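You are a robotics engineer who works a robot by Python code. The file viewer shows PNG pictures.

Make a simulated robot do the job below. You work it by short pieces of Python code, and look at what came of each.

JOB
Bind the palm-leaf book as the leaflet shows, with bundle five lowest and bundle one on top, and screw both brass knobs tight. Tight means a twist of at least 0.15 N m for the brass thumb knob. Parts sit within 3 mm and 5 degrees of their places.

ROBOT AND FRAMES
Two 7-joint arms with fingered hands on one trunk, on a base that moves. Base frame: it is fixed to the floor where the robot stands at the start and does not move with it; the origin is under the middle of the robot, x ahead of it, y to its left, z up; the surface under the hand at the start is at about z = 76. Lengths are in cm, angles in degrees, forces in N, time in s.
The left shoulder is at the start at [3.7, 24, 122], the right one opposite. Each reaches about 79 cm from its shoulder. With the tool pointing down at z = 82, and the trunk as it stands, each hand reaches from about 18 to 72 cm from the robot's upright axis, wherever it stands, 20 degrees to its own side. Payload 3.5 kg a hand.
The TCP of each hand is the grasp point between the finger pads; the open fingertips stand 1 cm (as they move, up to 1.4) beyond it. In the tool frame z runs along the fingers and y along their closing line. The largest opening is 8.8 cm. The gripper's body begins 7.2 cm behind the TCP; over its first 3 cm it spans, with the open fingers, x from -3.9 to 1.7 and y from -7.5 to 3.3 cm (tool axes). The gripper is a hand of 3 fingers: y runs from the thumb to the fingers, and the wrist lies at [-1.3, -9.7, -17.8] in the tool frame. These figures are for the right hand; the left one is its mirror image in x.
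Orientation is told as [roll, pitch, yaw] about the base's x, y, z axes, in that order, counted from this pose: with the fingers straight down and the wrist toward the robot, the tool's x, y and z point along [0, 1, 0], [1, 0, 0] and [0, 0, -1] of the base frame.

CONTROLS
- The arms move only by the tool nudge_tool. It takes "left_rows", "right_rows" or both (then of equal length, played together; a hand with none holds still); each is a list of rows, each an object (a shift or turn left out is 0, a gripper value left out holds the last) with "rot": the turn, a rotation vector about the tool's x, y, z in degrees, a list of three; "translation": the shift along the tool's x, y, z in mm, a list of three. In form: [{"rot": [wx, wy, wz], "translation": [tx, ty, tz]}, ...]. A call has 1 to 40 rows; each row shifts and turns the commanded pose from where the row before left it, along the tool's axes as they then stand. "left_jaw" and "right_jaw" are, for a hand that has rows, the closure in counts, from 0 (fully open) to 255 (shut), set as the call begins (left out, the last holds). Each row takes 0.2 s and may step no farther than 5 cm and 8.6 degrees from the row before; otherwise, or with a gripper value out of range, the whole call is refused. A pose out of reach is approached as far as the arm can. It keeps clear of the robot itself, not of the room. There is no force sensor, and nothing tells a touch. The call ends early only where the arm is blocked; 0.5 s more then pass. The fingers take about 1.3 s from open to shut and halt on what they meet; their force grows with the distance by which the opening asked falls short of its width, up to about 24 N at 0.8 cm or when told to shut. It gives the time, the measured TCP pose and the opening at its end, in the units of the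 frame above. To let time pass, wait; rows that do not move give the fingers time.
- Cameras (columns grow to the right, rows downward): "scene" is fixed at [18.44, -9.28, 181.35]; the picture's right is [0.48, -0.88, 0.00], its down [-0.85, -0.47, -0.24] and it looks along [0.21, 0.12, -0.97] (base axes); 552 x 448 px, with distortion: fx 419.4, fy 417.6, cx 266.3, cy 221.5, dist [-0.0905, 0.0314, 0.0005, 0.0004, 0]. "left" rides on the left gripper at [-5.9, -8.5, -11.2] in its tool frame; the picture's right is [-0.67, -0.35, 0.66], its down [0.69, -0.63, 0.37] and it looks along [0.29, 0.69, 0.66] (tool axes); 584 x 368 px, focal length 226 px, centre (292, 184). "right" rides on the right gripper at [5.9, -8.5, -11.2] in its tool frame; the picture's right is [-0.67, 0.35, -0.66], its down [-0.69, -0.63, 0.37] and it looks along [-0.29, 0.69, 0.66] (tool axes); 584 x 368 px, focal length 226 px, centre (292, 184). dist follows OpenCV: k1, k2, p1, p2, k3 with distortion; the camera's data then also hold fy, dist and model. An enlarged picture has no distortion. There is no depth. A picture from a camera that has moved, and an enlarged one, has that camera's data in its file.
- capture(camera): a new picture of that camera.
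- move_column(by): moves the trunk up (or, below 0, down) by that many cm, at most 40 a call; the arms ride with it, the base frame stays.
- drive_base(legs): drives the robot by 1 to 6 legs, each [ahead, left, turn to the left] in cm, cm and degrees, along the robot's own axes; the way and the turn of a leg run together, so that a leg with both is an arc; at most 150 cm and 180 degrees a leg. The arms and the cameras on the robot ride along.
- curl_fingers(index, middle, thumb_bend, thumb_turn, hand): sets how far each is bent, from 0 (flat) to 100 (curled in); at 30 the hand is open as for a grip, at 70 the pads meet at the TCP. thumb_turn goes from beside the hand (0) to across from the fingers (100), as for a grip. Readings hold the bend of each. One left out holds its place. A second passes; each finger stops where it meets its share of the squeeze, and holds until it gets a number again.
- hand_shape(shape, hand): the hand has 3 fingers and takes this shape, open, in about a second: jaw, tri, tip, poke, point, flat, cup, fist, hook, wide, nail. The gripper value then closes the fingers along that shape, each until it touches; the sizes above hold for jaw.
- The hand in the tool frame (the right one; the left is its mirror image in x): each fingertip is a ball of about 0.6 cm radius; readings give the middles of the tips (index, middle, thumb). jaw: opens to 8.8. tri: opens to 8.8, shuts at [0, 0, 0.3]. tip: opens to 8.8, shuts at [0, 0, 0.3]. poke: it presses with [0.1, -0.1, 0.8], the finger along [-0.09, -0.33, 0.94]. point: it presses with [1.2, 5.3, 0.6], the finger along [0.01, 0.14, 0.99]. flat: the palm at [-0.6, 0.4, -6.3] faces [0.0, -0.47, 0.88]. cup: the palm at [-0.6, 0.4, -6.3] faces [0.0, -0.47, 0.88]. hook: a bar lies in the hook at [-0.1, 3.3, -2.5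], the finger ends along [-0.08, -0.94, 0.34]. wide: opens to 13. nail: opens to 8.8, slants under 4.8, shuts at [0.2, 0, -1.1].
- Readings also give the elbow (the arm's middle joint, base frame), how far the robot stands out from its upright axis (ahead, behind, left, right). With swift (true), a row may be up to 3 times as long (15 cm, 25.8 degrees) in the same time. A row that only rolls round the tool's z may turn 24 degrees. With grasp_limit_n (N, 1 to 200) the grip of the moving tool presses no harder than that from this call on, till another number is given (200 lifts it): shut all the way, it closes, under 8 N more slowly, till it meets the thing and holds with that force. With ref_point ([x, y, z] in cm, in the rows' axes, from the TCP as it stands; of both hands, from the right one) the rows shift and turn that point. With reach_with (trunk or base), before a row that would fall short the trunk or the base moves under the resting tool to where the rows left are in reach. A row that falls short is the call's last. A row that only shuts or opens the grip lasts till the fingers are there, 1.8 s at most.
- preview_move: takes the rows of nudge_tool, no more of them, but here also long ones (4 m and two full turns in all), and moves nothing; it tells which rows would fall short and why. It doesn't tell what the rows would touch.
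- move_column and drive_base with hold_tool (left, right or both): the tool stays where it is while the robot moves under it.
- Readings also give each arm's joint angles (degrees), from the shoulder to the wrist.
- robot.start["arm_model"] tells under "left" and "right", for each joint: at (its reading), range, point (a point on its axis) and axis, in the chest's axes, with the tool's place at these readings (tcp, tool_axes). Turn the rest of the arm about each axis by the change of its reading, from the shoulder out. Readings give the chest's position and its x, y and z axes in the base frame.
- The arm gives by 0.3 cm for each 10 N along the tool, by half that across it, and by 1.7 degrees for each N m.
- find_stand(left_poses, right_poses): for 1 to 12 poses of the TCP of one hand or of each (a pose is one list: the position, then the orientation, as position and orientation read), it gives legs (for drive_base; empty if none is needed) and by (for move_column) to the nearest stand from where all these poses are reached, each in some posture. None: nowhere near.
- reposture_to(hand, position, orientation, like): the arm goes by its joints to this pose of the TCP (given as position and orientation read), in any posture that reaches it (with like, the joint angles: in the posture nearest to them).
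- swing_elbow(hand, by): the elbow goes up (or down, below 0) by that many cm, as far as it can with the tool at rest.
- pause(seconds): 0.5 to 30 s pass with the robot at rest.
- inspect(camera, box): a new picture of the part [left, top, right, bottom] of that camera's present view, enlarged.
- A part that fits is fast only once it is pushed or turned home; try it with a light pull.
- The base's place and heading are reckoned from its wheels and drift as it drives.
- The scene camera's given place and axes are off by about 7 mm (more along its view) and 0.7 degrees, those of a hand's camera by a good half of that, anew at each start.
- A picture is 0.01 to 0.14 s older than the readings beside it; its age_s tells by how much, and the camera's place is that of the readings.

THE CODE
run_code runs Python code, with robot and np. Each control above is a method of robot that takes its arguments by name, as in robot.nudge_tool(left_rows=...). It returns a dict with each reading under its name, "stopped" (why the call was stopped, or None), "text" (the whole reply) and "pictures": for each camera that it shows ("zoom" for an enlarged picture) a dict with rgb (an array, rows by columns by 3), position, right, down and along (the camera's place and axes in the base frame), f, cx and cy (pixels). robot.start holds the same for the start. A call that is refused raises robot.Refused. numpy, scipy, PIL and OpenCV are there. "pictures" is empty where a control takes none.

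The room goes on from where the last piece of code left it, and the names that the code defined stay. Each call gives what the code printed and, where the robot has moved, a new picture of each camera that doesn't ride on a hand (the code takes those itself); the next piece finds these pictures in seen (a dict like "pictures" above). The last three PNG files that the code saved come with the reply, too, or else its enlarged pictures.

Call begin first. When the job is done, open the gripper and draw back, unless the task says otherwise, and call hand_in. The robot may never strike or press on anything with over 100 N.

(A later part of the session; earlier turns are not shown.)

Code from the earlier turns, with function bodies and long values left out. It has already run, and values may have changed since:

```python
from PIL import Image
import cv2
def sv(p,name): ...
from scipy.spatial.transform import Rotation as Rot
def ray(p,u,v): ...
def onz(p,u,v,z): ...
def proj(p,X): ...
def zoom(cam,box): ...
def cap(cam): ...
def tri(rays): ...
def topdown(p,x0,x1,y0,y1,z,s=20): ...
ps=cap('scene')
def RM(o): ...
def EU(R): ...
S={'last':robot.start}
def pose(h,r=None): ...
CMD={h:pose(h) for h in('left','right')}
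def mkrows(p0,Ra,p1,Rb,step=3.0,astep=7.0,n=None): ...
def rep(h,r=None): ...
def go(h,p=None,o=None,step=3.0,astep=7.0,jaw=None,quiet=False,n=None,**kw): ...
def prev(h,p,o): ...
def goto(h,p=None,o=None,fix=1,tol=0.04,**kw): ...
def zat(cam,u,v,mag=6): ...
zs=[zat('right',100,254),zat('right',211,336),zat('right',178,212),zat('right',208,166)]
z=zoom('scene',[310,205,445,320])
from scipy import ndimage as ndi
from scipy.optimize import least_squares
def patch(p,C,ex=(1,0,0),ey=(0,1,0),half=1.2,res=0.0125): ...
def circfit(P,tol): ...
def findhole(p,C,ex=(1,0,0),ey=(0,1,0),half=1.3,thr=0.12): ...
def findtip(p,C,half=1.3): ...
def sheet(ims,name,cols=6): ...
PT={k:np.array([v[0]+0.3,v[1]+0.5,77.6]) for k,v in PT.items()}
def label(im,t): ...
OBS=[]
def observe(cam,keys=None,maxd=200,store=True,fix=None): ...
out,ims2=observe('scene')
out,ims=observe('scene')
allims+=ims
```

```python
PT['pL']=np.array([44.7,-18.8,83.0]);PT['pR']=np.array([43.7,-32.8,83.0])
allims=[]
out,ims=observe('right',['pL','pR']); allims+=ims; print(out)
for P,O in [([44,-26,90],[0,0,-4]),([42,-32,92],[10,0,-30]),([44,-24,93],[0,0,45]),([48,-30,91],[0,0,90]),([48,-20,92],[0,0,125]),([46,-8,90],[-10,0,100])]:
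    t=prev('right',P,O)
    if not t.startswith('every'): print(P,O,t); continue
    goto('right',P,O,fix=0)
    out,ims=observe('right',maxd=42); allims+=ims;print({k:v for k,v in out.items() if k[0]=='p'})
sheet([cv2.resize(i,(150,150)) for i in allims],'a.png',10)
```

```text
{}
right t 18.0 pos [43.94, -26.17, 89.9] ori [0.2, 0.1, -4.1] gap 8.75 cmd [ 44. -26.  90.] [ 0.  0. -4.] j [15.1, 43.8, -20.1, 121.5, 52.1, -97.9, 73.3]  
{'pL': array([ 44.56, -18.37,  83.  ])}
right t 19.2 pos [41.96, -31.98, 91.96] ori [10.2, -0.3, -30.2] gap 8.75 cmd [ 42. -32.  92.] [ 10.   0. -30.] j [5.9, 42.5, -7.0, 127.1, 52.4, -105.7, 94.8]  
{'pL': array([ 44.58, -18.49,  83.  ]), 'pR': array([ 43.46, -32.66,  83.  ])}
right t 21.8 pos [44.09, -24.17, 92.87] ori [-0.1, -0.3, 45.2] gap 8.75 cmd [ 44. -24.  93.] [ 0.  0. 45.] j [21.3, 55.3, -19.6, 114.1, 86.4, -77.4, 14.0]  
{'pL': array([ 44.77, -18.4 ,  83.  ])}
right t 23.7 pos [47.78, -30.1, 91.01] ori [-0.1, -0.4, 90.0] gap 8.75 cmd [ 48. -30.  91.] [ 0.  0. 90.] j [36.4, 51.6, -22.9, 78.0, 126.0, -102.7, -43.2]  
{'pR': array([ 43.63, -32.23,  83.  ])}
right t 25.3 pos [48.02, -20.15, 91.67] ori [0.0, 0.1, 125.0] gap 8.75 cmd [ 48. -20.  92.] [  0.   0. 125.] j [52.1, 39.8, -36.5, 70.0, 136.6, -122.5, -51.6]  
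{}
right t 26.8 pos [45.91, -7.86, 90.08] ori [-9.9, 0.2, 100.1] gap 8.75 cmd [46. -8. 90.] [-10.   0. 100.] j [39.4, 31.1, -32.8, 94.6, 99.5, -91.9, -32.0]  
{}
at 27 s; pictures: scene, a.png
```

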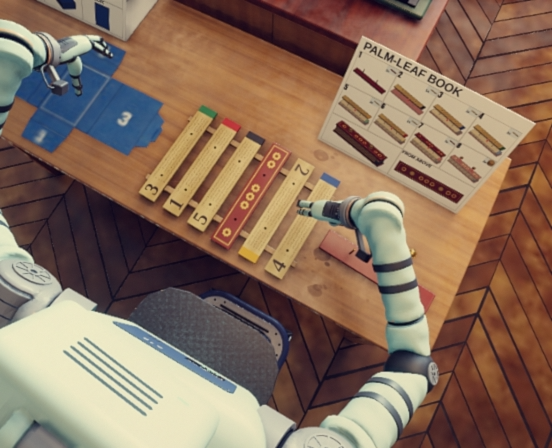

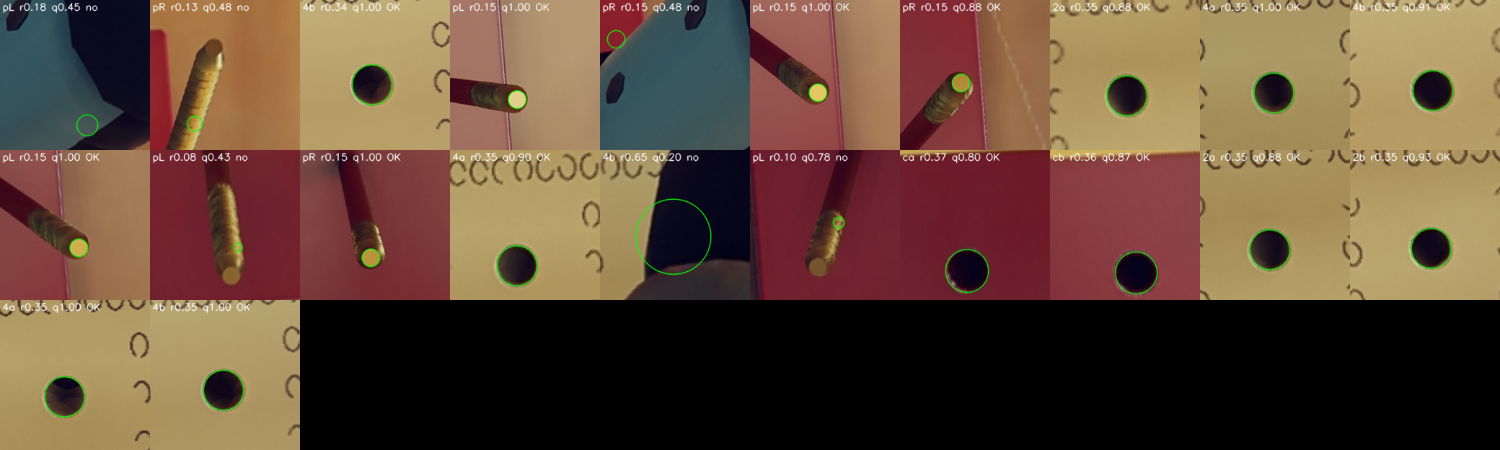

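```python
CAL={'right':np.zeros(6),'left':np.zeros(6),'scene':np.zeros(6)}
def ba(obs,cams=('right','scene'),sig_p=0.04,sig_r=0.08,verbose=True):
    keys=sorted({o['k'] for o in obs}); views=sorted({(o['cam'],o['t']) for o in obs if o['cam']!='scene'})
    nk=len(keys);nc=len(cams)
    x0=np.concatenate([np.concatenate([PT[k] for k in keys])]+[CAL[c] for c in cams]+[np.zeros(6*len(views))])
    def res(x,raw=False):
        P=x[:3*nk].reshape(-1,3);C=x[3*nk:3*nk+6*nc].reshape(-1,6);V=x[3*nk+6*nc:].reshape(-1,6)
        RC=Rot.from_rotvec(np.radians(C[:,3:])).as_matrix();RV=Rot.from_rotvec(np.radians(V[:,3:])).as_matrix()
        r=[]
        for o in obs:
            ci=cams.index(o['cam']);R=o['Rc']@RC[ci];pos=o['o']+o['Rc']@C[ci,:3]
            if o['cam']!='scene':
                vi=views.index((o['cam'],o['t']));T=o['tcp'][0];R=RV[vi]@R;pos=T+RV[vi]@(pos-T)+V[vi,:3]
            d=R.T@(P[keys.index(o['k'])]-pos); r.append((d[:2]/d[2]-o['xy'])*d[2])
        r=np.array(r)
        if raw: return r
        return np.concatenate([r.ravel()/0.015,(C[:,:3]/0.7).ravel(),(C[:,3:]/0.7).ravel(),(V[:,:3]/sig_p).ravel(),(V[:,3:]/sig_r).ravel()])
    s=least_squares(res,x0,loss='soft_l1');x=s.x
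    P=dict(zip(keys,x[:3*nk].reshape(-1,3)));C=dict(zip(cams,x[3*nk:3*nk+6*nc].reshape(-1,6)));V=x[3*nk+6*nc:].reshape(-1,6)
    if verbose:
        print('rms',np.sqrt((res(x,True)**2).mean()),'max',np.abs(res(x,True)).max());print(C)
        for v,w in zip(views,V):print(v,w)
        for k in P:print(k,P[k])
        for n in '315c24':
            if n+'a' in P and n+'b' in P: print(n,np.linalg.norm(P[n+'a']-P[n+'b']))
        if 'pL' in P and 'pR' in P:print('p',np.linalg.norm(P['pL']-P['pR']))
    return P,C
P_,C_=ba(OBS)
```

```text
rms 0.005482059355228098 max 0.01730146170827867
{'right': array([-0.17,  0.03,  0.22,  0.13, -0.29, -0.12]), 'scene': array([-0.16, -0.38,  0.59,  0.08, -0.15,  0.08])}
('right', 8.6) [-0.01  0.   -0.05  0.   -0.03 -0.02]
('right', 10.2) [-0.07 -0.05  0.   -0.02  0.04  0.09]
('right', 11.3) [ 0.04  0.05 -0.01  0.02 -0.03  0.05]
('right', 13.1) [-0.    0.02 -0.01 -0.02 -0.01  0.17]
('right', 14.9) [-0.1  -0.02  0.03  0.01  0.04 -0.03]
('right', 16.4) [ 0.05 -0.   -0.13 -0.04  0.02 -0.06]
('right', 18.0) [ 0.04 -0.1   0.07  0.05 -0.03  0.01]
('right', 19.2) [-0.02  0.05  0.    0.03  0.01  0.  ]
('right', 21.8) [-0.    0.02 -0.    0.02 -0.01 -0.24]
('right', 23.7) [-0.03 -0.01 -0.   -0.    0.01 -0.  ]
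('right', 25.3) [ 0.  0.  0.  0. -0. -0.]
('right', 26.8) [ 0.08 -0.01  0.05  0.04  0.    0.01]
1a [39.05 26.48 77.75]
1b [53.   25.81 77.76]
2a [39.96  3.34 77.72]
2b [53.92  2.67 77.72]
3a [39.42 34.16 77.76]
3b [53.39 33.5  77.75]
4a [37.61 -4.24 77.7 ]
4b [51.58 -4.91 77.7 ]
5a [38.7  18.81 77.73]
5b [52.67 18.13 77.73]
ca [38.32 11.12 77.94]
cb [52.29 10.46 77.92]
pL [ 44.53 -18.38  83.02]
pR [ 43.45 -32.33  83.11]
3 13.981287078866627
1 13.967527907288801
5 13.985238112385588
c 13.980178772864585
2 13.977441878990035
4 13.989080450759012
p 13.997838736987134
at 27 s; pictures: none, as the robot has not moved
```

```python
PT.update(P_);CAL.update(C_)
def corr(p,cam):
    q=dict(p);Rc=np.array([p['right'],p['down'],p['along']]).T;c=CAL[cam]
    q['position']=np.array(p['position'])+Rc@c[:3];R=Rc@Rot.from_rotvec(np.radians(c[3:])).as_matrix()
    q['right'],q['down'],q['along']=R.T;return q
def grasp_of(n):
    a,b=PT[n+'a'],PT[n+'b'];d=(b-a);d[2]=0;d/=np.linalg.norm(d)
    c=(a+b)/2+d*(1.0 if n!='2' else -1.0)
    return c,np.degrees(np.arctan2(d[1],d[0]))+90
for n in '54321c':
    c,y=grasp_of(n);print(n,c,y,prev('right',[c[0],c[1],77.6],[0,0,y]))
print(robot.find_stand(right_poses=[[47.4,33.8,77.6,0,0,87],[47.4,33.8,88,0,0,87],[44,-26.4,78,0,0,-4],[44,-26.4,88,0,0,-4]])['text'])
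print(prev('right',[44,-26.4,86],[0,0,175.6]))
print(robot.find_stand(right_poses=[[46,3,77.6,0,0,-93]])['text'])
print(robot.find_stand(left_poses=[[46,3,77.6,0,0,-93],[44,-26.4,78,0,0,-4]])['text'])
print(robot.find_stand(left_poses=[[45,-13,82,0,0,-45]])['text'])
```

```text
5 [46.68 18.42 77.73] 87.22958909574992 right hand would fall short: row 7 (row 7: the arm would meet the robot's body; short by 1.5 cm and 1.0 degrees; the last pose is in reach with the trunk moved by -10.0 cm; with reach_with the robot looks for a place from which the rows are in reach)
right fingertips at the last pose, as now bent (base frame): [[46.4, 23.4, 77.5], [47.8, 23.4, 77.4], [46.5, 13.5, 77.5]]
4 [45.59 -4.62 77.7 ] 87.24153688295804 every row is in reach
right fingertips at the last pose, as now bent (base frame): [[45.3, 0.3, 77.4], [46.7, 0.4, 77.3], [45.3, -9.6, 77.5]]
3 [47.4  33.78 77.76] 87.26634020635191 right hand would fall short: row 7, 8, 9, 10 (row 7: the arm would meet the robot's body; short by 1.7 cm and 1.0 degrees; no clear posture reaches the last pose from here; it does with the base 7.1 cm ahead and 7.1 to the left and the trunk moved by -15.0; with reach_with the robot looks for a place from which the rows are in reach)
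right fingertips at the last pose, as now bent (base frame): [[47.1, 38.7, 77.5], [48.5, 38.8, 77.4], [47.2, 28.8, 77.6]]
2 [45.94  3.06 77.72] 87.26140533454226 every row is in reach
right fingertips at the last pose, as now bent (base frame): [[45.7, 8.0, 77.4], [47.1, 8.0, 77.3], [45.7, -1.9, 77.5]]
1 [47.03 26.1  77.76] 87.24756709958687 right hand would fall short: row 8, 9 (row 8: the arm is stretched; short by 3.9 cm and 2.0 degrees; the last pose is in reach with the trunk moved by -20.0 cm; with reach_with the robot looks for a place from which the rows are in reach)
right fingertips at the last pose, as now bent (base frame): [[46.8, 31.1, 77.5], [48.2, 31.1, 77.4], [46.8, 21.1, 77.6]]
c [46.3  10.74 77.93] 87.2753522418271 every row is in reach
right fingertips at the last pose, as now bent (base frame): [[46.0, 15.7, 77.4], [47.5, 15.7, 77.4], [46.1, 5.8, 77.5]]
legs: [[7.5, 15.0, 0.0]]
by: -20.0
every row is in reach
right fingertips at the last pose, as now bent (base frame): [[39.0, -26.5, 85.7], [39.1, -25.1, 85.6], [49.0, -26.8, 85.8]]
legs: [[7.5, 7.5, 0.0]]
by: -10.0
legs: [[0.0, -15.0, 0.0]]
by: -10.0
legs: [[7.5, 0.0, 0.0]]
by: 0.0
at 27 s; pictures: scene
```

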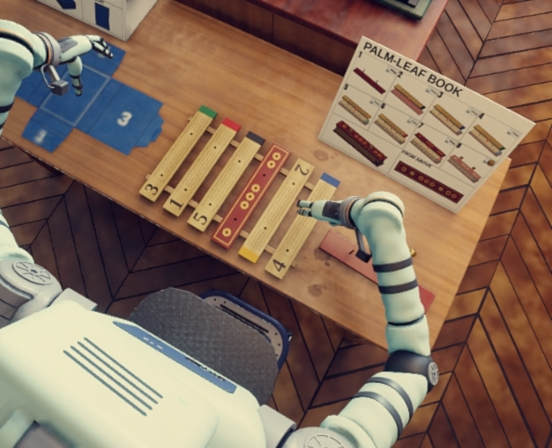

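```python
print(onz(corr(ps,'scene'),128,40,76))
CMD['left']=pose('left')
print(prev('left',[36,30,110],[0,0,0]))
go('left',[36,30,110],[0,0,0])
goto('right',[44,-10,92],[0,0,87],fix=0)
def sync():
    for h in CMD: CMD[h]=pose(h)
r=robot.drive_base(legs=[[0,22,0]]);S['last']=r;sync();print(r['text'])
for n in '54321c':
    c,y=grasp_of(n);print(n,c,y,prev('right',[c[0],c[1],77.6],[0,0,y]))
print(prev('right',[44,-26.4,78],[0,0,-4.4]))
print(prev('right',[44,-26.4,78],[0,0,175.6]))
```

```text
[71.45 67.53 76.  ]
every row is in reach
left fingertips at the last pose, as now bent (base frame): [[40.7, 29.3, 110.0], [40.8, 30.7, 109.9], [30.8, 29.8, 110.1]]
left t 29.1 pos [35.84, 30.08, 110.34] ori [0.0, 0.1, 0.0] gap 8.77 cmd [ 36.  30. 110.] [0. 0. 0.] j [19.1, 77.4, 6.5, 142.8, 104.7, -112.2, 91.1]  
right t 30.2 pos [44.01, -10.11, 91.76] ori [-0.2, 0.0, 87.0] gap 8.75 cmd [ 44. -10.  92.] [ 0.  0. 87.] j [39.1, 36.1, -32.2, 99.9, 102.9, -93.6, -12.7]  
time_s: 32.4
left_position: [35.67, 52.55, 110.19]
left_orientation: [-0.1, -0.1, 0.3]
left_finger_gap: 8.77
left_shape: jaw
left_bend: [30.0, 30.0, 30.0, 97.0]
left_fingertips: [[-0.47, 4.89, 0.23], [0.87, 4.97, 0.28], [-0.02, -4.98, 0.15]]
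left_joint angles: [18.9, 77.4, 7.0, 142.8, 104.7, -112.1, 90.9]
left_elbow: [10.53, 75.03, 116.87]
right_position: [43.84, 12.41, 91.94]
right_orientation: [-0.2, 0.1, 87.3]
right_finger_gap: 8.75
right_shape: jaw
right_bend: [30.0, 30.0, 30.0, 97.0]
right_fingertips: [[0.56, 4.87, 0.22], [-0.84, 4.99, 0.3], [0.02, -4.95, 0.14]]
right_joint angles: [39.1, 36.2, -32.2, 99.9, 103.0, -93.6, -12.7]
right_elbow: [23.51, -15.74, 103.56]
trunk travel left (down, up): [-29.7, 15.8]
robot x, y, heading: [-0.34, 21.98, 0.2]
stands out: [49.9, 23.0, 60.5, 45.5]
chest position: [-0.94, 22.35, 122.15]
chest axes: [[0.9976, 0.0047, -0.0695], [-0.0049, 1.0, -0.0025], [0.0695, 0.0028, 0.9976]]
5 [46.68 18.42 77.73] 87.22958909574992 every row is in reach
right fingertips at the last pose, as now bent (base frame): [[46.4, 23.3, 77.4], [47.8, 23.3, 77.3], [46.4, 13.3, 77.5]]
4 [45.59 -4.62 77.7 ] 87.24153688295804 every row is in reach
right fingertips at the last pose, as now bent (base frame): [[45.3, 0.2, 77.4], [46.7, 0.3, 77.3], [45.4, -9.7, 77.5]]
3 [47.4  33.78 77.76] 87.26634020635191 every row is in reach
right fingertips at the last pose, as now bent (base frame): [[47.1, 38.6, 77.4], [48.5, 38.7, 77.3], [47.1, 28.7, 77.5]]
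2 [45.94  3.06 77.72] 87.26140533454226 every row is in reach
right fingertips at the last pose, as now bent (base frame): [[45.7, 7.9, 77.4], [47.1, 7.9, 77.3], [45.7, -2.0, 77.5]]
1 [47.03 26.1  77.76] 87.24756709958687 every row is in reach
right fingertips at the last pose, as now bent (base frame): [[46.7, 30.9, 77.4], [48.1, 31.0, 77.3], [46.8, 21.0, 77.5]]
c [46.3  10.74 77.93] 87.2753522418271 every row is in reach
right fingertips at the last pose, as now bent (base frame): [[46.0, 15.6, 77.4], [47.4, 15.6, 77.3], [46.1, 5.7, 77.5]]
every row is in reach
right fingertips at the last pose, as now bent (base frame): [[49.0, -26.4, 77.7], [49.0, -27.8, 77.6], [39.1, -26.1, 77.8]]
right hand would fall short: row 11, 12 (row 11: the arm is stretched; short by 1.8 cm and 4.0 degrees; the last pose is in reach with the trunk moved by -10.0 cm; with reach_with the robot looks for a place from which the rows are in reach)
right fingertips at the last pose, as now bent (base frame): [[39.1, -26.6, 77.7], [39.1, -25.2, 77.6], [49.0, -26.8, 77.8]]
at 32 s; pictures: scene
```

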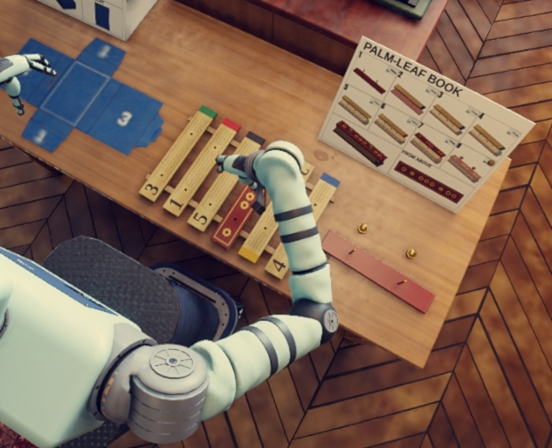

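```python
def holes_world(keys,cam='right',z=None,half=1.3):
    p=corr(cap(cam),cam);out={};ims=[];H,W=p['rgb'].shape[:2]
    for k in keys:
        X=PT[k].copy();u,v=proj(p,X)[0]
        if not(8<u<W-8 and 8<v<H-8): continue
        zz=corr(zat(cam,u,v),cam)
        Y,r,q,vis=(findtip if k[0]=='p' else findhole)(zz,X,half=half)
        ok=Y is not None and q>0.55 and ((0.12<r<0.19) if k[0]=='p' else (0.3<r<0.42))
        ims.append(label(vis,f'{k} r{r:.2f} q{q:.2f} {"OK" if ok else "no"}'))
        if ok: out[k]=Y
    return out,ims,p
c,y=grasp_of('5')
goto('right',[c[0],c[1],83],[0,0,y],jaw=65,fix=0)
out,ims,p=holes_world(['5a','5b','1a','1b','ca','cb','3a','3b'])
for k in out: print(k,out[k],out[k]-PT[k])
print(S['last']['right_fingertips'])
sheet(ims,'a.png');sv(p,'b.png')
```

```text
right t 33.6 pos [46.71, 18.51, 83.09] ori [-0.1, 0.1, 87.3] gap 6.02 cmd [46.68 18.42 83.  ] [ 0.    0.   87.23] j [40.4, 21.3, -36.6, 78.7, 90.2, -83.6, -26.6]  
5a [38.45 18.7  77.73] [-0.25 -0.11  0.  ]
1a [38.79 26.28 77.75] [-0.26 -0.2   0.  ]
ca [38.09 11.09 77.94] [-0.24 -0.03  0.  ]
3a [39.14 33.85 77.76] [-0.28 -0.31  0.  ]
[[0.52, 3.37, 0.4], [-0.91, 3.68, 0.37], [-0.02, -3.17, 0.3]]
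at 34 s; pictures: scene, a.png, b.png
```

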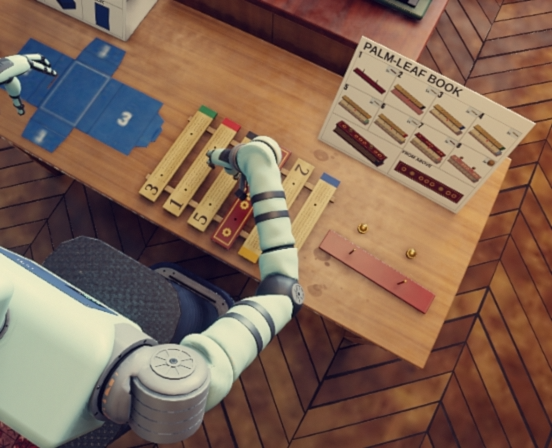

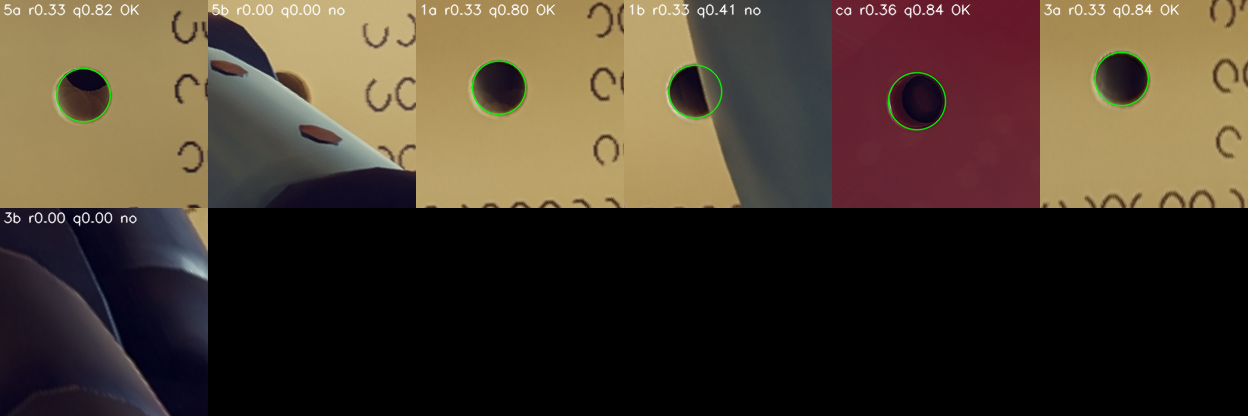

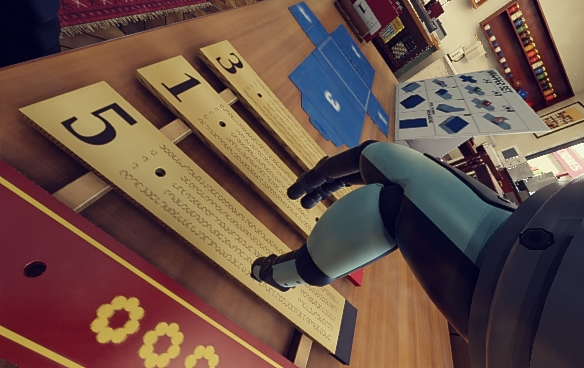

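```python
OFF=np.array([-0.25,-0.06,0.0])
g=c+OFF+np.array([0,-0.15,0])
goto('right',[g[0],g[1],79.5],[0,0,y],fix=0,step=1.5)
goto('right',[g[0],g[1],77.62],[0,0,y],fix=1,step=0.7,tol=0.12)
p1=cap('right')
go('right',jaw=255,n=6,grasp_limit_n=20)
print(S['last']['right_fingertips'],S['last']['right_bend'])
p2=cap('right')
sheet([p1['rgb'],p2['rgb']],'a.png')
```

```text
right t 34.7 pos [46.29, 17.98, 79.51] ori [-0.2, 0.0, 87.3] gap 6.38 cmd [46.43 18.21 79.5 ] [ 0.    0.   87.23] j [38.1, 19.8, -36.7, 74.3, 88.0, -79.8, -32.8]  
right t 36.4 pos [46.5, 18.27, 77.61] ori [-0.2, 0.0, 87.3] gap 6.38 cmd [46.43 18.21 77.62] [ 0.    0.   87.23] j [38.1, 17.8, -36.8, 69.4, 87.0, -77.2, -37.1]  
right t 38.5 pos [46.5, 18.27, 77.6] ori [-0.2, 0.0, 87.3] gap 4.09 cmd [46.43 18.21 77.62] [ 0.    0.   87.23] j [38.1, 17.8, -36.8, 69.4, 86.9, -77.2, -37.2]  
[[0.34, 2.76, 0.35], [-0.9, 2.72, 0.28], [-0.06, -2.98, 0.16]] [50.0, 50.0, 55.0, 100.0]
at 39 s; pictures: scene, a.png
```

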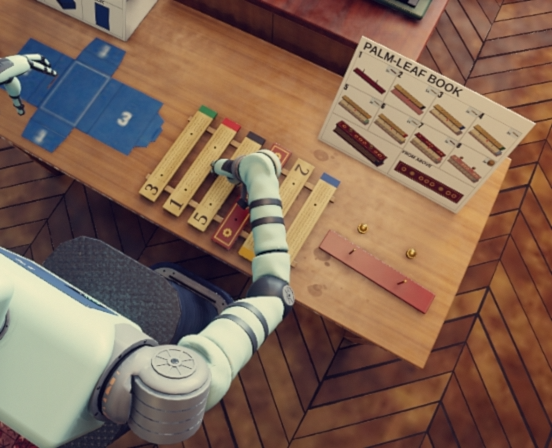

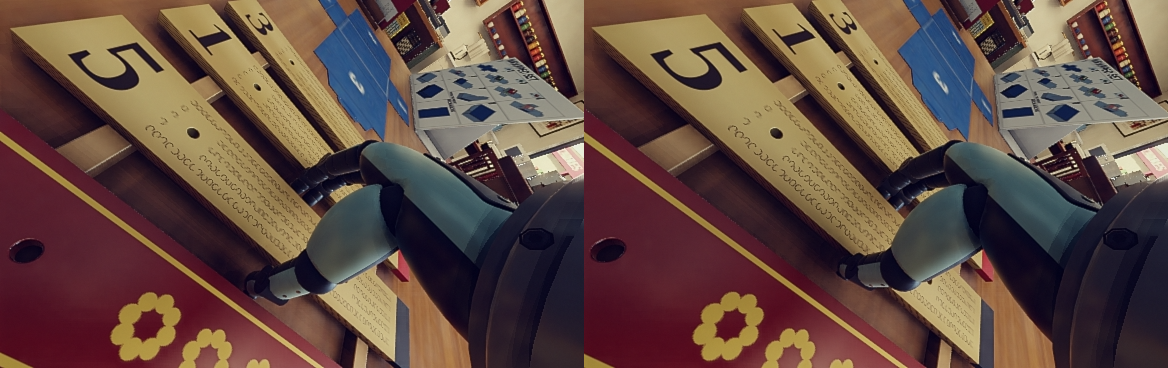

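```python
z0=zoom('right',[200,150,400,310])
goto('right',[g[0],g[1],80],[0,0,y],fix=0,step=0.6)
z1=zoom('right',[200,150,400,310]);p3=cap('right')
print(S['last']['right_fingertips'],S['last']['right_bend'])
sheet([z0['rgb'],z1['rgb'],p2['rgb'],p3['rgb']],'a.png',2)
im=topdown(corr(p2,'right'),29,63,11,25,77.73,30);Image.fromarray(np.ascontiguousarray(np.rot90(im))).save('b.png')
```

```text
right t 39.8 pos [46.49, 18.55, 79.9] ori [0.1, -0.3, 87.3] gap 4.09 cmd [46.43 18.21 80.  ] [ 0.    0.   87.23] j [38.7, 19.4, -36.8, 73.7, 88.5, -79.7, -32.7]  
[[0.34, 2.76, 0.35], [-0.9, 2.72, 0.28], [-0.06, -2.98, 0.16]] [50.0, 50.0, 55.0, 100.0]
at 40 s; pictures: scene, a.png, b.png
```

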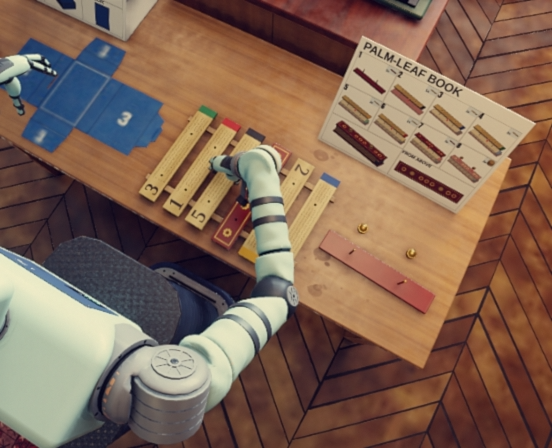

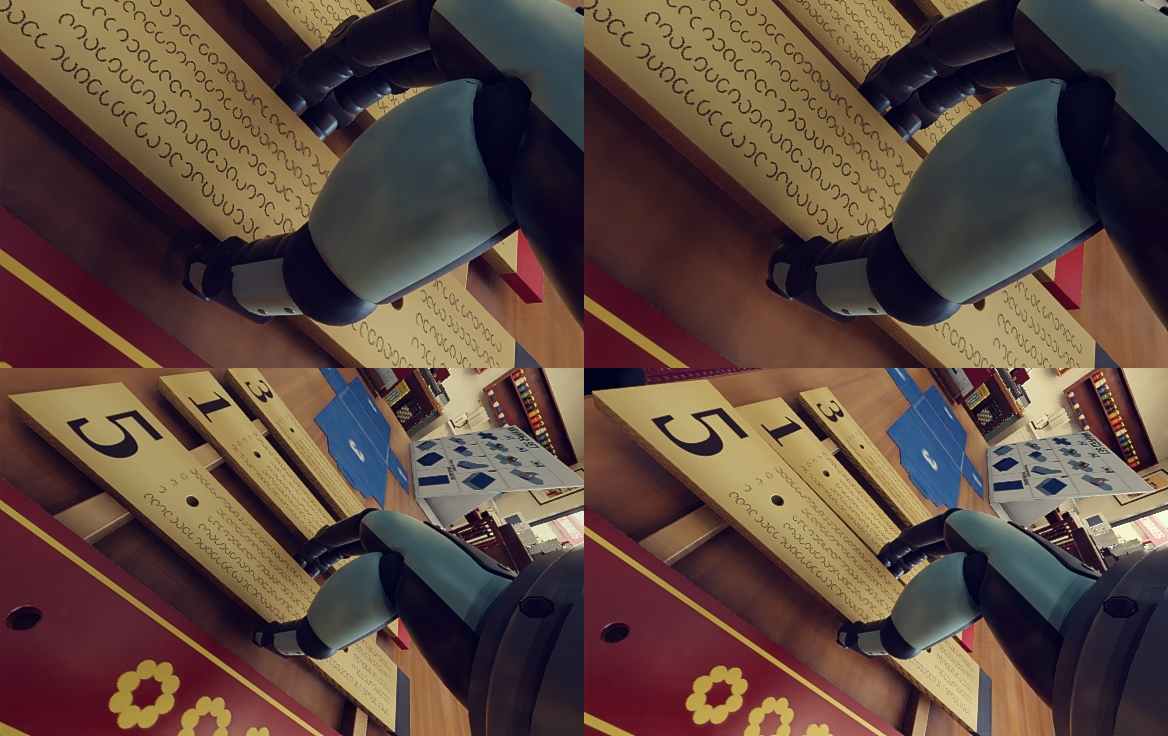

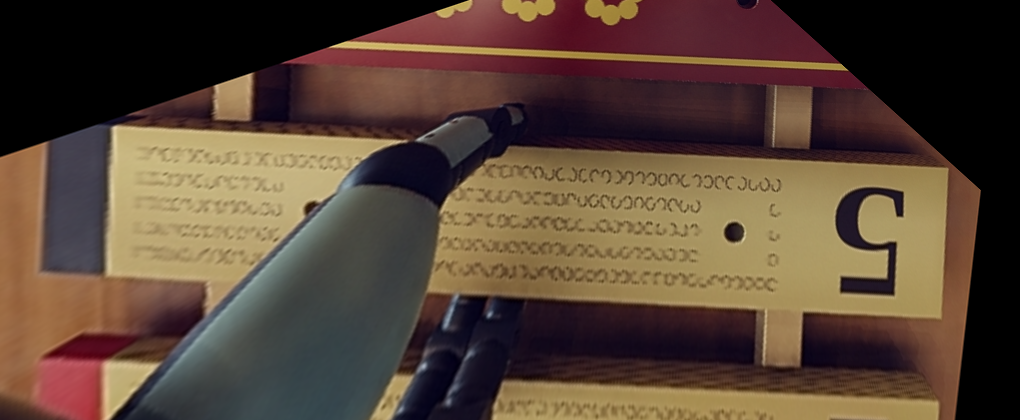

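```python
HM=np.zeros((368,584),np.uint8)
cv2.fillPoly(HM,[np.array([(250,262),(262,252),(300,252),(305,228),(318,208),(308,208),(291,190),(296,175),(330,155),(360,141),(380,138),(430,150),(520,203),(584,173),(584,368),(470,368),(450,300),(400,245),(385,256),(335,280),(320,288),(300,285),(275,291),(253,282)])],1)
HM=cv2.dilate(HM,np.ones((3,3),np.uint8))
def line_s(a,b,n,k,tag):
    a,b=np.array(a,float),np.array(b,float);t=(b-a)/np.linalg.norm(b-a)
    return [(a+(b-a)*s,np.array(n,float),t*0.12,tag) for s in np.linspace(0,1,k)]
def circ_s(c,r,k,tag):
    out=[]
    for a in np.linspace(0,2*np.pi,k,endpoint=False):
        n=np.array([np.cos(a),np.sin(a),0]);out.append((np.array(c,float)+r*n,n,np.array([-n[1],n[0],0])*0.02,tag))
    return out
def slab_model(L,W,sgn=1,hr=0.35):
    # frame: top face centre; x toward the tool's -x side; near edge is y=-W
    m=line_s([-L+.4,-W,0],[L-.4,-W,0],[0,1,0],50,'near')+line_s([-L+.4,W,0],[L-.4,W,0],[0,1,0],50,'far')
    m+=line_s([-L,-W+.3,0],[-L,W-.3,0],[1,0,0],10,'end')
    m+=circ_s([-8*sgn,0,0],hr,24,'ha')+circ_s([6*sgn,0,0],hr,24,'hb')
    return m
def getpics(cam,pts,mags):
    full=corr(cap(cam),cam);H,W=full['rgb'].shape[:2];pics=[]
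    for X,m in zip(pts,mags):
        u,v=proj(full,X)[0]
        if -30<u<W+30 and -30<v<H+30: pics.append(corr(zat(cam,u,v,m),cam))
    pics.sort(key=lambda p:-p['f'])
    for p in pics+[full]: p['fl']=cv2.GaussianBlur(p['rgb'].astype(np.float32),(0,0),0.9)
    return full,pics
def measure(full,pics,model,t,R,w,mask=None,occ=None,minc=6):
    out=[];ss=np.linspace(-w,w,41);H,W=full['rgb'].shape[:2]
    for P,n,tg,tag in model:
        X=t+R@P;u,v=proj(full,X)[0]
        if not(2<u<W-2 and 2<v<H-2):continue
        if mask is not None and mask[int(v),int(u)]:continue
        if occ is not None and occ(X):continue
        G=X+ss[:,None,None]*(R@n)+np.array([-1,-.5,0,.5,1])[None,:,None]*(R@tg)
        for p in pics+[full]:
            uv=proj(p,G.reshape(-1,3))
            if uv.min()>1 and uv[:,0].max()<W-1 and uv[:,1].max()<H-1:break
        else: continue
        uv=(uv-0.5).astype(np.float32).reshape(41,5,2)
        V=cv2.remap(p['fl'],uv[...,0],uv[...,1],cv2.INTER_LINEAR).mean(1)
        g=np.linalg.norm(ndi.gaussian_filter1d(V,1.2,axis=0,order=1,mode='nearest'),axis=1)
        j=g.argmax()
        if j<2 or j>38 or np.linalg.norm(V[min(j+5,40)]-V[max(j-5,0)])<minc:continue
        s=ss[j]+(ss[1]-ss[0])*0.5*(g[j-1]-g[j+1])/(g[j-1]-2*g[j]+g[j+1]-1e-9)
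        Y=X+s*(R@n);o=np.array(p['position']);d=(Y-o)/np.linalg.norm(Y-o)
        nn=np.cross(d,R@tg);nn/=np.linalg.norm(nn)
        if nn@(R@n)<0:nn=-nn
        out.append((P,o,nn,tag,Y))
    return out
def fitpose(full,pics,model,t0,R0_,ws=(0.3,0.15,0.08,0.08),prior=(1,1,0.3,2,2,3),mask=None,occ=None,verbose=True):
    t,R=t0.copy(),R0_.copy();x=np.zeros(6)
    for w in ws:
        M=measure(full,pics,model,t,R,w,mask,occ)
        P=np.array([m[0] for m in M]);O=np.array([m[1] for m in M]);N=np.array([m[2] for m in M])
        def tr(x):return t0+R0_@x[:3],R0_@Rot.from_rotvec(np.radians(x[3:])).as_matrix()
        def rr(x):
            t,R=tr(x);return ((t+P@R.T-O)*N).sum(1)
        sc=max(w/8,0.012)
        def f(x):
            r=rr(x)/sc;return np.concatenate([np.sign(r)*np.sqrt(np.log1p(r*r)),x/np.array(prior)])
        x=least_squares(f,x).x;t,R=tr(x)
    r=rr(x);tags=[m[3] for m in M]
    info={g:(int(sum(1 for a,b in zip(tags,r) if a==g and abs(b)<0.03)),tags.count(g),round(float(np.median([b for a,b in zip(tags,r) if a==g])),3)) for g in dict.fromkeys(tags)}
    if verbose:print(' fit',info)
    return t,R,M,r
def draw(full,fits,sc=2):
    im=cv2.resize(full['rgb'],None,fx=sc,fy=sc,interpolation=cv2.INTER_CUBIC)
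    for M,r in fits:
        for m,e in zip(M,r):
            u,v=proj(full,m[4])[0]*sc;cv2.circle(im,(int(u),int(v)),1,(0,255,0) if abs(e)<0.03 else (255,0,255),-1)
    return im
def eul(R):return Rot.from_matrix(R).as_euler('xyz',degrees=True)
RT=np.array([[-1,0,0],[0,1,0],[0,0,-1.]]) # slab frame in the tool frame
HELD={}
def fitheld(verbose=True,ws=(0.3,0.15,0.08,0.08),extra=(),extram=()):
    pm,Rm=pose('right');t0=pm+Rm@HELD['t'];R=Rm@HELD['R']
    sg=HELD['sgn']
    pts=[t0+R@np.array([a,0,0]) for a in(-13,-8*sg,-3.5,6*sg,11)]
    full,pics=getpics('right',pts+list(extra),[3,4,4,6,5]+list(extram))
    t,R,M,r=fitpose(full,pics,HELD['model'],t0,R,mask=HM,ws=ws,verbose=verbose)
    HELD['t']=Rm.T@(t-pm);HELD['R']=Rm.T@R
    if verbose:print(' in hand',HELD['t'],eul(RT.T@HELD['R']),'world',t,eul(R))
    return t,R,full,pics,(M,r)
HELD.update(t=np.array([0,0,-0.1]),R=RT.copy(),model=slab_model(15,2.5),sgn=1)
t,R,full,pics,f1=fitheld()
goto('right',[g[0],g[1],91],[0,0,y],fix=0,step=2)
goto('right',[45,-5,91],[0,0,y],fix=0,step=2.5)
t,R,full,pics,f1=fitheld()
Image.fromarray(draw(full,[f1])).save('a.png')
```

```text
fit {'near': (40, 41, -0.0), 'far': (34, 34, -0.0), 'end': (10, 10, -0.0), 'ha': (24, 24, 0.01), 'hb': (11, 11, 0.0)}
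 in hand [ 0.09 -0.17 -0.06] [ 0.01  0.94 -0.42] world [46.39 18.38 79.96] [ 0.31  1.04 -3.11]
right t 41.4 pos [46.63, 18.34, 91.14] ori [0.1, -0.3, 87.3] gap 4.09 cmd [46.43 18.21 91.  ] [ 0.    0.   87.23] j [45.5, 26.4, -35.8, 88.7, 97.6, -91.2, -13.6]  
right t 44.6 pos [44.9, -4.78, 91.05] ori [0.1, -0.4, 87.3] gap 4.01 cmd [45. -5. 91.] [ 0.    0.   87.23] j [30.0, 50.8, -19.7, 90.5, 120.5, -99.6, -34.2]  
 fit {'near': (10, 30, -0.042), 'far': (7, 15, -0.021), 'end': (10, 10, -0.001), 'ha': (15, 22, 0.013), 'hb': (6, 9, -0.009)}
 in hand [ 0.01 -0.08  0.26] [0.43 1.74 0.96] world [44.89 -4.86 90.79] [ 0.83  1.84 -1.73]
at 45 s; pictures: scene, a.png
```

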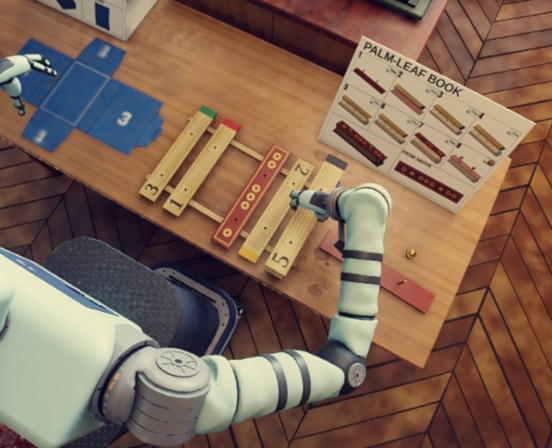

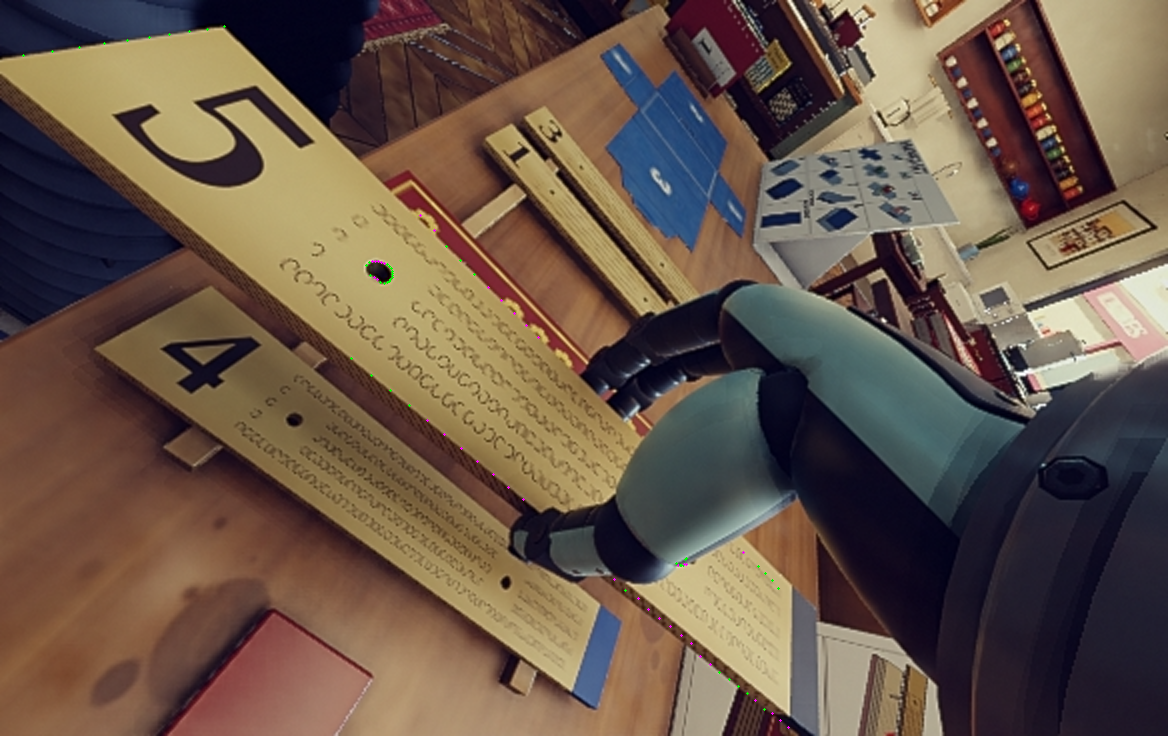

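```python
print(S['last']['right_fingertips'],S['last']['right_bend'])
z1=zoom('right',[220,160,380,310]);sv(z1,'b.png')
pm,Rm=pose('right')
obj=np.array([[-15,-2.5,0],[-15,2.5,0],[-8,0,0],[15,2.5,0],[13,2.5,0],[13,-2.5,0]]);px=np.array([[-3,61],[224,27],[379,271],[815,614],[792,584],[790,714]])/2
def pnp(full,obj,px,t0,R_):
    def f(x):return (proj(full,t0+R_@x[:3]+obj@(R_@Rot.from_rotvec(np.radians(x[3:])).as_matrix()).T)-px).ravel()
    s=least_squares(f,np.zeros(6));x=s.x
    return t0+R_@x[:3],R_@Rot.from_rotvec(np.radians(x[3:])).as_matrix(),s.fun
t,R,e=pnp(full,obj,px,t,R);print(e)
HELD['t']=Rm.T@(t-pm);HELD['R']=Rm.T@R;print(HELD['t'],eul(RT.T@HELD['R']))
t,R,full,pics,f1=fitheld()
Image.fromarray(draw(full,[f1])).save('a.png')
```

```text
[[0.61, 2.86, 0.44], [-0.86, 2.86, 0.25], [-0.09, -2.88, 0.16]] [50.0, 49.0, 56.0, 100.0]
[-0.94  0.27  1.48  0.58  0.06 -0.89  0.11 -2.51  0.05  1.08 -0.44  0.99]
[ 0.05 -0.04  0.02] [0.01 0.4  1.41]
 fit {'near': (40, 42, -0.0), 'far': (31, 33, 0.0), 'end': (9, 9, 0.001), 'ha': (19, 24, 0.02), 'hb': (5, 10, 0.01)}
 in hand [-0.01 -0.11 -0.03] [-0.11  0.65  1.84] world [44.9  -4.89 91.08] [ 0.29  0.74 -0.86]
at 45 s; pictures: b.png, a.png
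```

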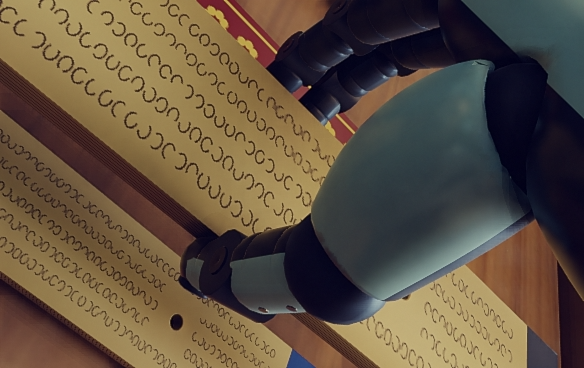

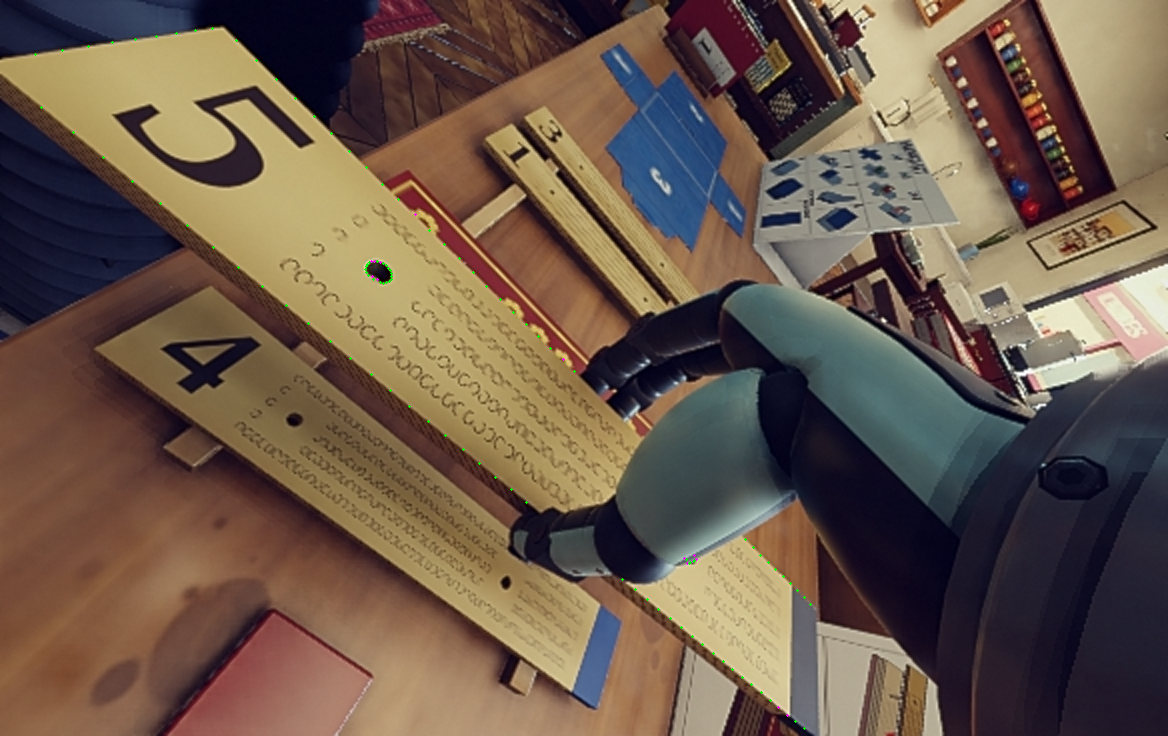

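```python
def fitheld2(verbose=True,**kw):
    def score(f):return np.mean(np.abs(f[1])<0.03)*min(1,len(f[1])/95)
    t0,R0h=HELD['t'].copy(),HELD['R'].copy()
    res=fitheld(verbose=False,**kw);t,R,full,pics,f=res;best=(score(f),t,R,f)
    pm,Rm=pose('right')
    if best[0]<0.8:
        for dy in(1.5,-1.5,3,-3,4.5,-4.5):
            for dp in (0,1.5,-1.5):
                Ri=Rm@R0h@Rot.from_euler('zy',[dy,dp],degrees=True).as_matrix()
                t,R,M,r=fitpose(full,pics,HELD['model'],pm+Rm@t0,Ri,mask=HM,verbose=False)
                if score((M,r))>best[0]:best=(score((M,r)),t,R,(M,r))
                if best[0]>0.8:break
            if best[0]>0.8:break
    s,t,R,f=best
    HELD['t']=Rm.T@(t-pm);HELD['R']=Rm.T@R;HELD['score']=s
    if verbose:print(f' held score {s:.2f} in hand',HELD['t'],eul(RT.T@HELD['R']),'world',t,eul(R))
    return t,R,full,pics,f
goto('right',[44.2,-26.4,91],[0,0,-6],fix=0,step=1.5,astep=4)
t,R,full,pics,f1=fitheld2()
for k in('pL','pR'):PT[k]=P_[k]+OFF
out,ims,p=holes_world(['pL','pR']);print(out);sheet(ims,'b.png')
Image.fromarray(draw(full,[f1])).save('a.png')
```

```text
right t 49.8 pos [44.38, -26.2, 90.87] ori [0.2, 0.2, -5.8] gap 4.01 cmd [ 44.2 -26.4  91. ] [ 0.  0. -6.] j [1.9, 60.3, 3.9, 100.8, 71.3, -71.5, 35.9]  
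 held score 0.97 in hand [ 0.06 -0.09 -0.21] [-0.26  1.12  0.49] world [ 44.3  -26.13  91.09] [ -0.46   1.32 -95.31]
{'pL': array([ 44.49, -18.43,  83.02])}
at 50 s; pictures: scene, b.png, a.png
```

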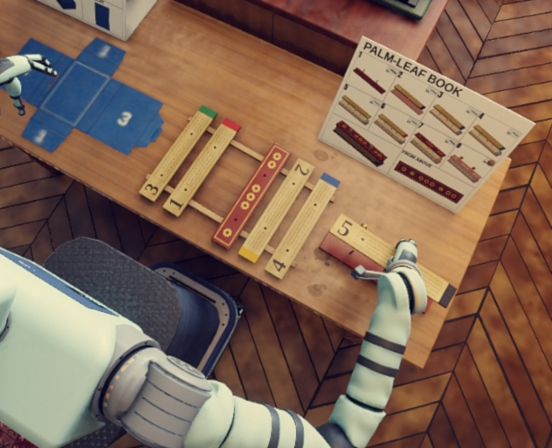

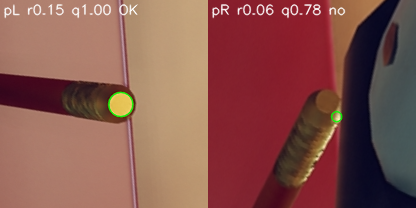

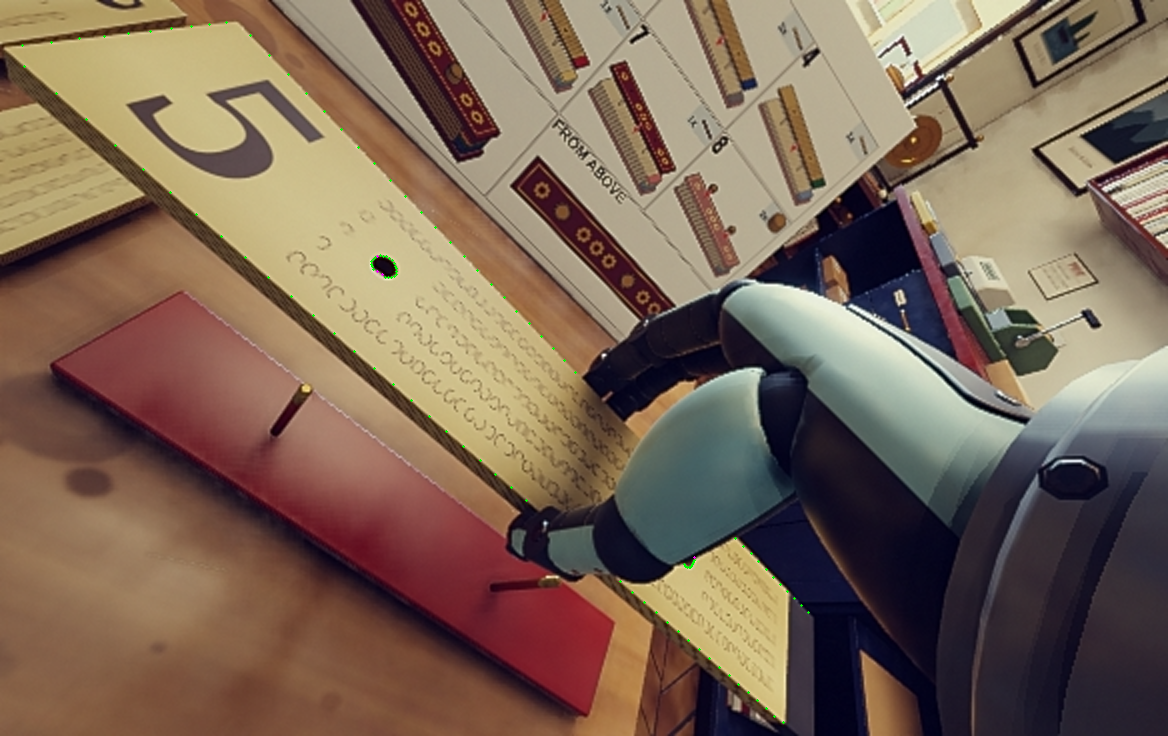

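```python
pL,pR=P_['pL'].copy(),P_['pR'].copy()
ex=(pR-pL);ex[2]=0;ex/=np.linalg.norm(ex);ez=np.array([0,0,1.]);ey=np.cross(ez,ex)
BR=np.array([ex,ey,ez]).T;Bt=out['pL']+8*ex;Bt[2]=77.0
def rectify(pics,t,R,xr,yr,s=30):
    xs=np.arange(xr[0],xr[1],1/s)+.5/s;ys=np.arange(yr[1],yr[0],-1/s)-.5/s
    X,Y=np.meshgrid(xs,ys);G=t+X[...,None]*R[:,0]+Y[...,None]*R[:,1]
    im=np.zeros(X.shape+(3,),np.uint8)
    for p in sorted(pics,key=lambda p:p['f']):
        H,W=p['rgb'].shape[:2]
        uv=(proj(p,G.reshape(-1,3)).reshape(X.shape+(2,))-.5).astype(np.float32)
        ok=(uv[...,0]>0)&(uv[...,0]<W-1)&(uv[...,1]>0)&(uv[...,1]<H-1)&((G-p['position'])@p['along']>0)
        w=cv2.remap(p['rgb'],uv[...,0],uv[...,1],cv2.INTER_LINEAR);im[ok]=w[ok]
    return im
fullb,picsb=getpics('right',[Bt+BR@np.array([a,0,0]) for a in(-13,-7,0,6,13)]+[PT['pL'],PT['pR']],[4,5,5,6,6,6,6])
im=rectify(picsb+[fullb],Bt,BR,(-18,18),(-5,5),40)
for a in(-8,6):cv2.circle(im,(int((a+18)*40),200),10,(0,255,0),1)
cv2.rectangle(im,(int(2.5*40),int(2.3*40)),(int(33.5*40),int(7.7*40)),(0,255,255),1)
Image.fromarray(im).save('a.png')
sheet([p['rgb'] for p in picsb[:6]],'b.png',3)
```

```text
at 50 s; pictures: a.png, b.png
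```

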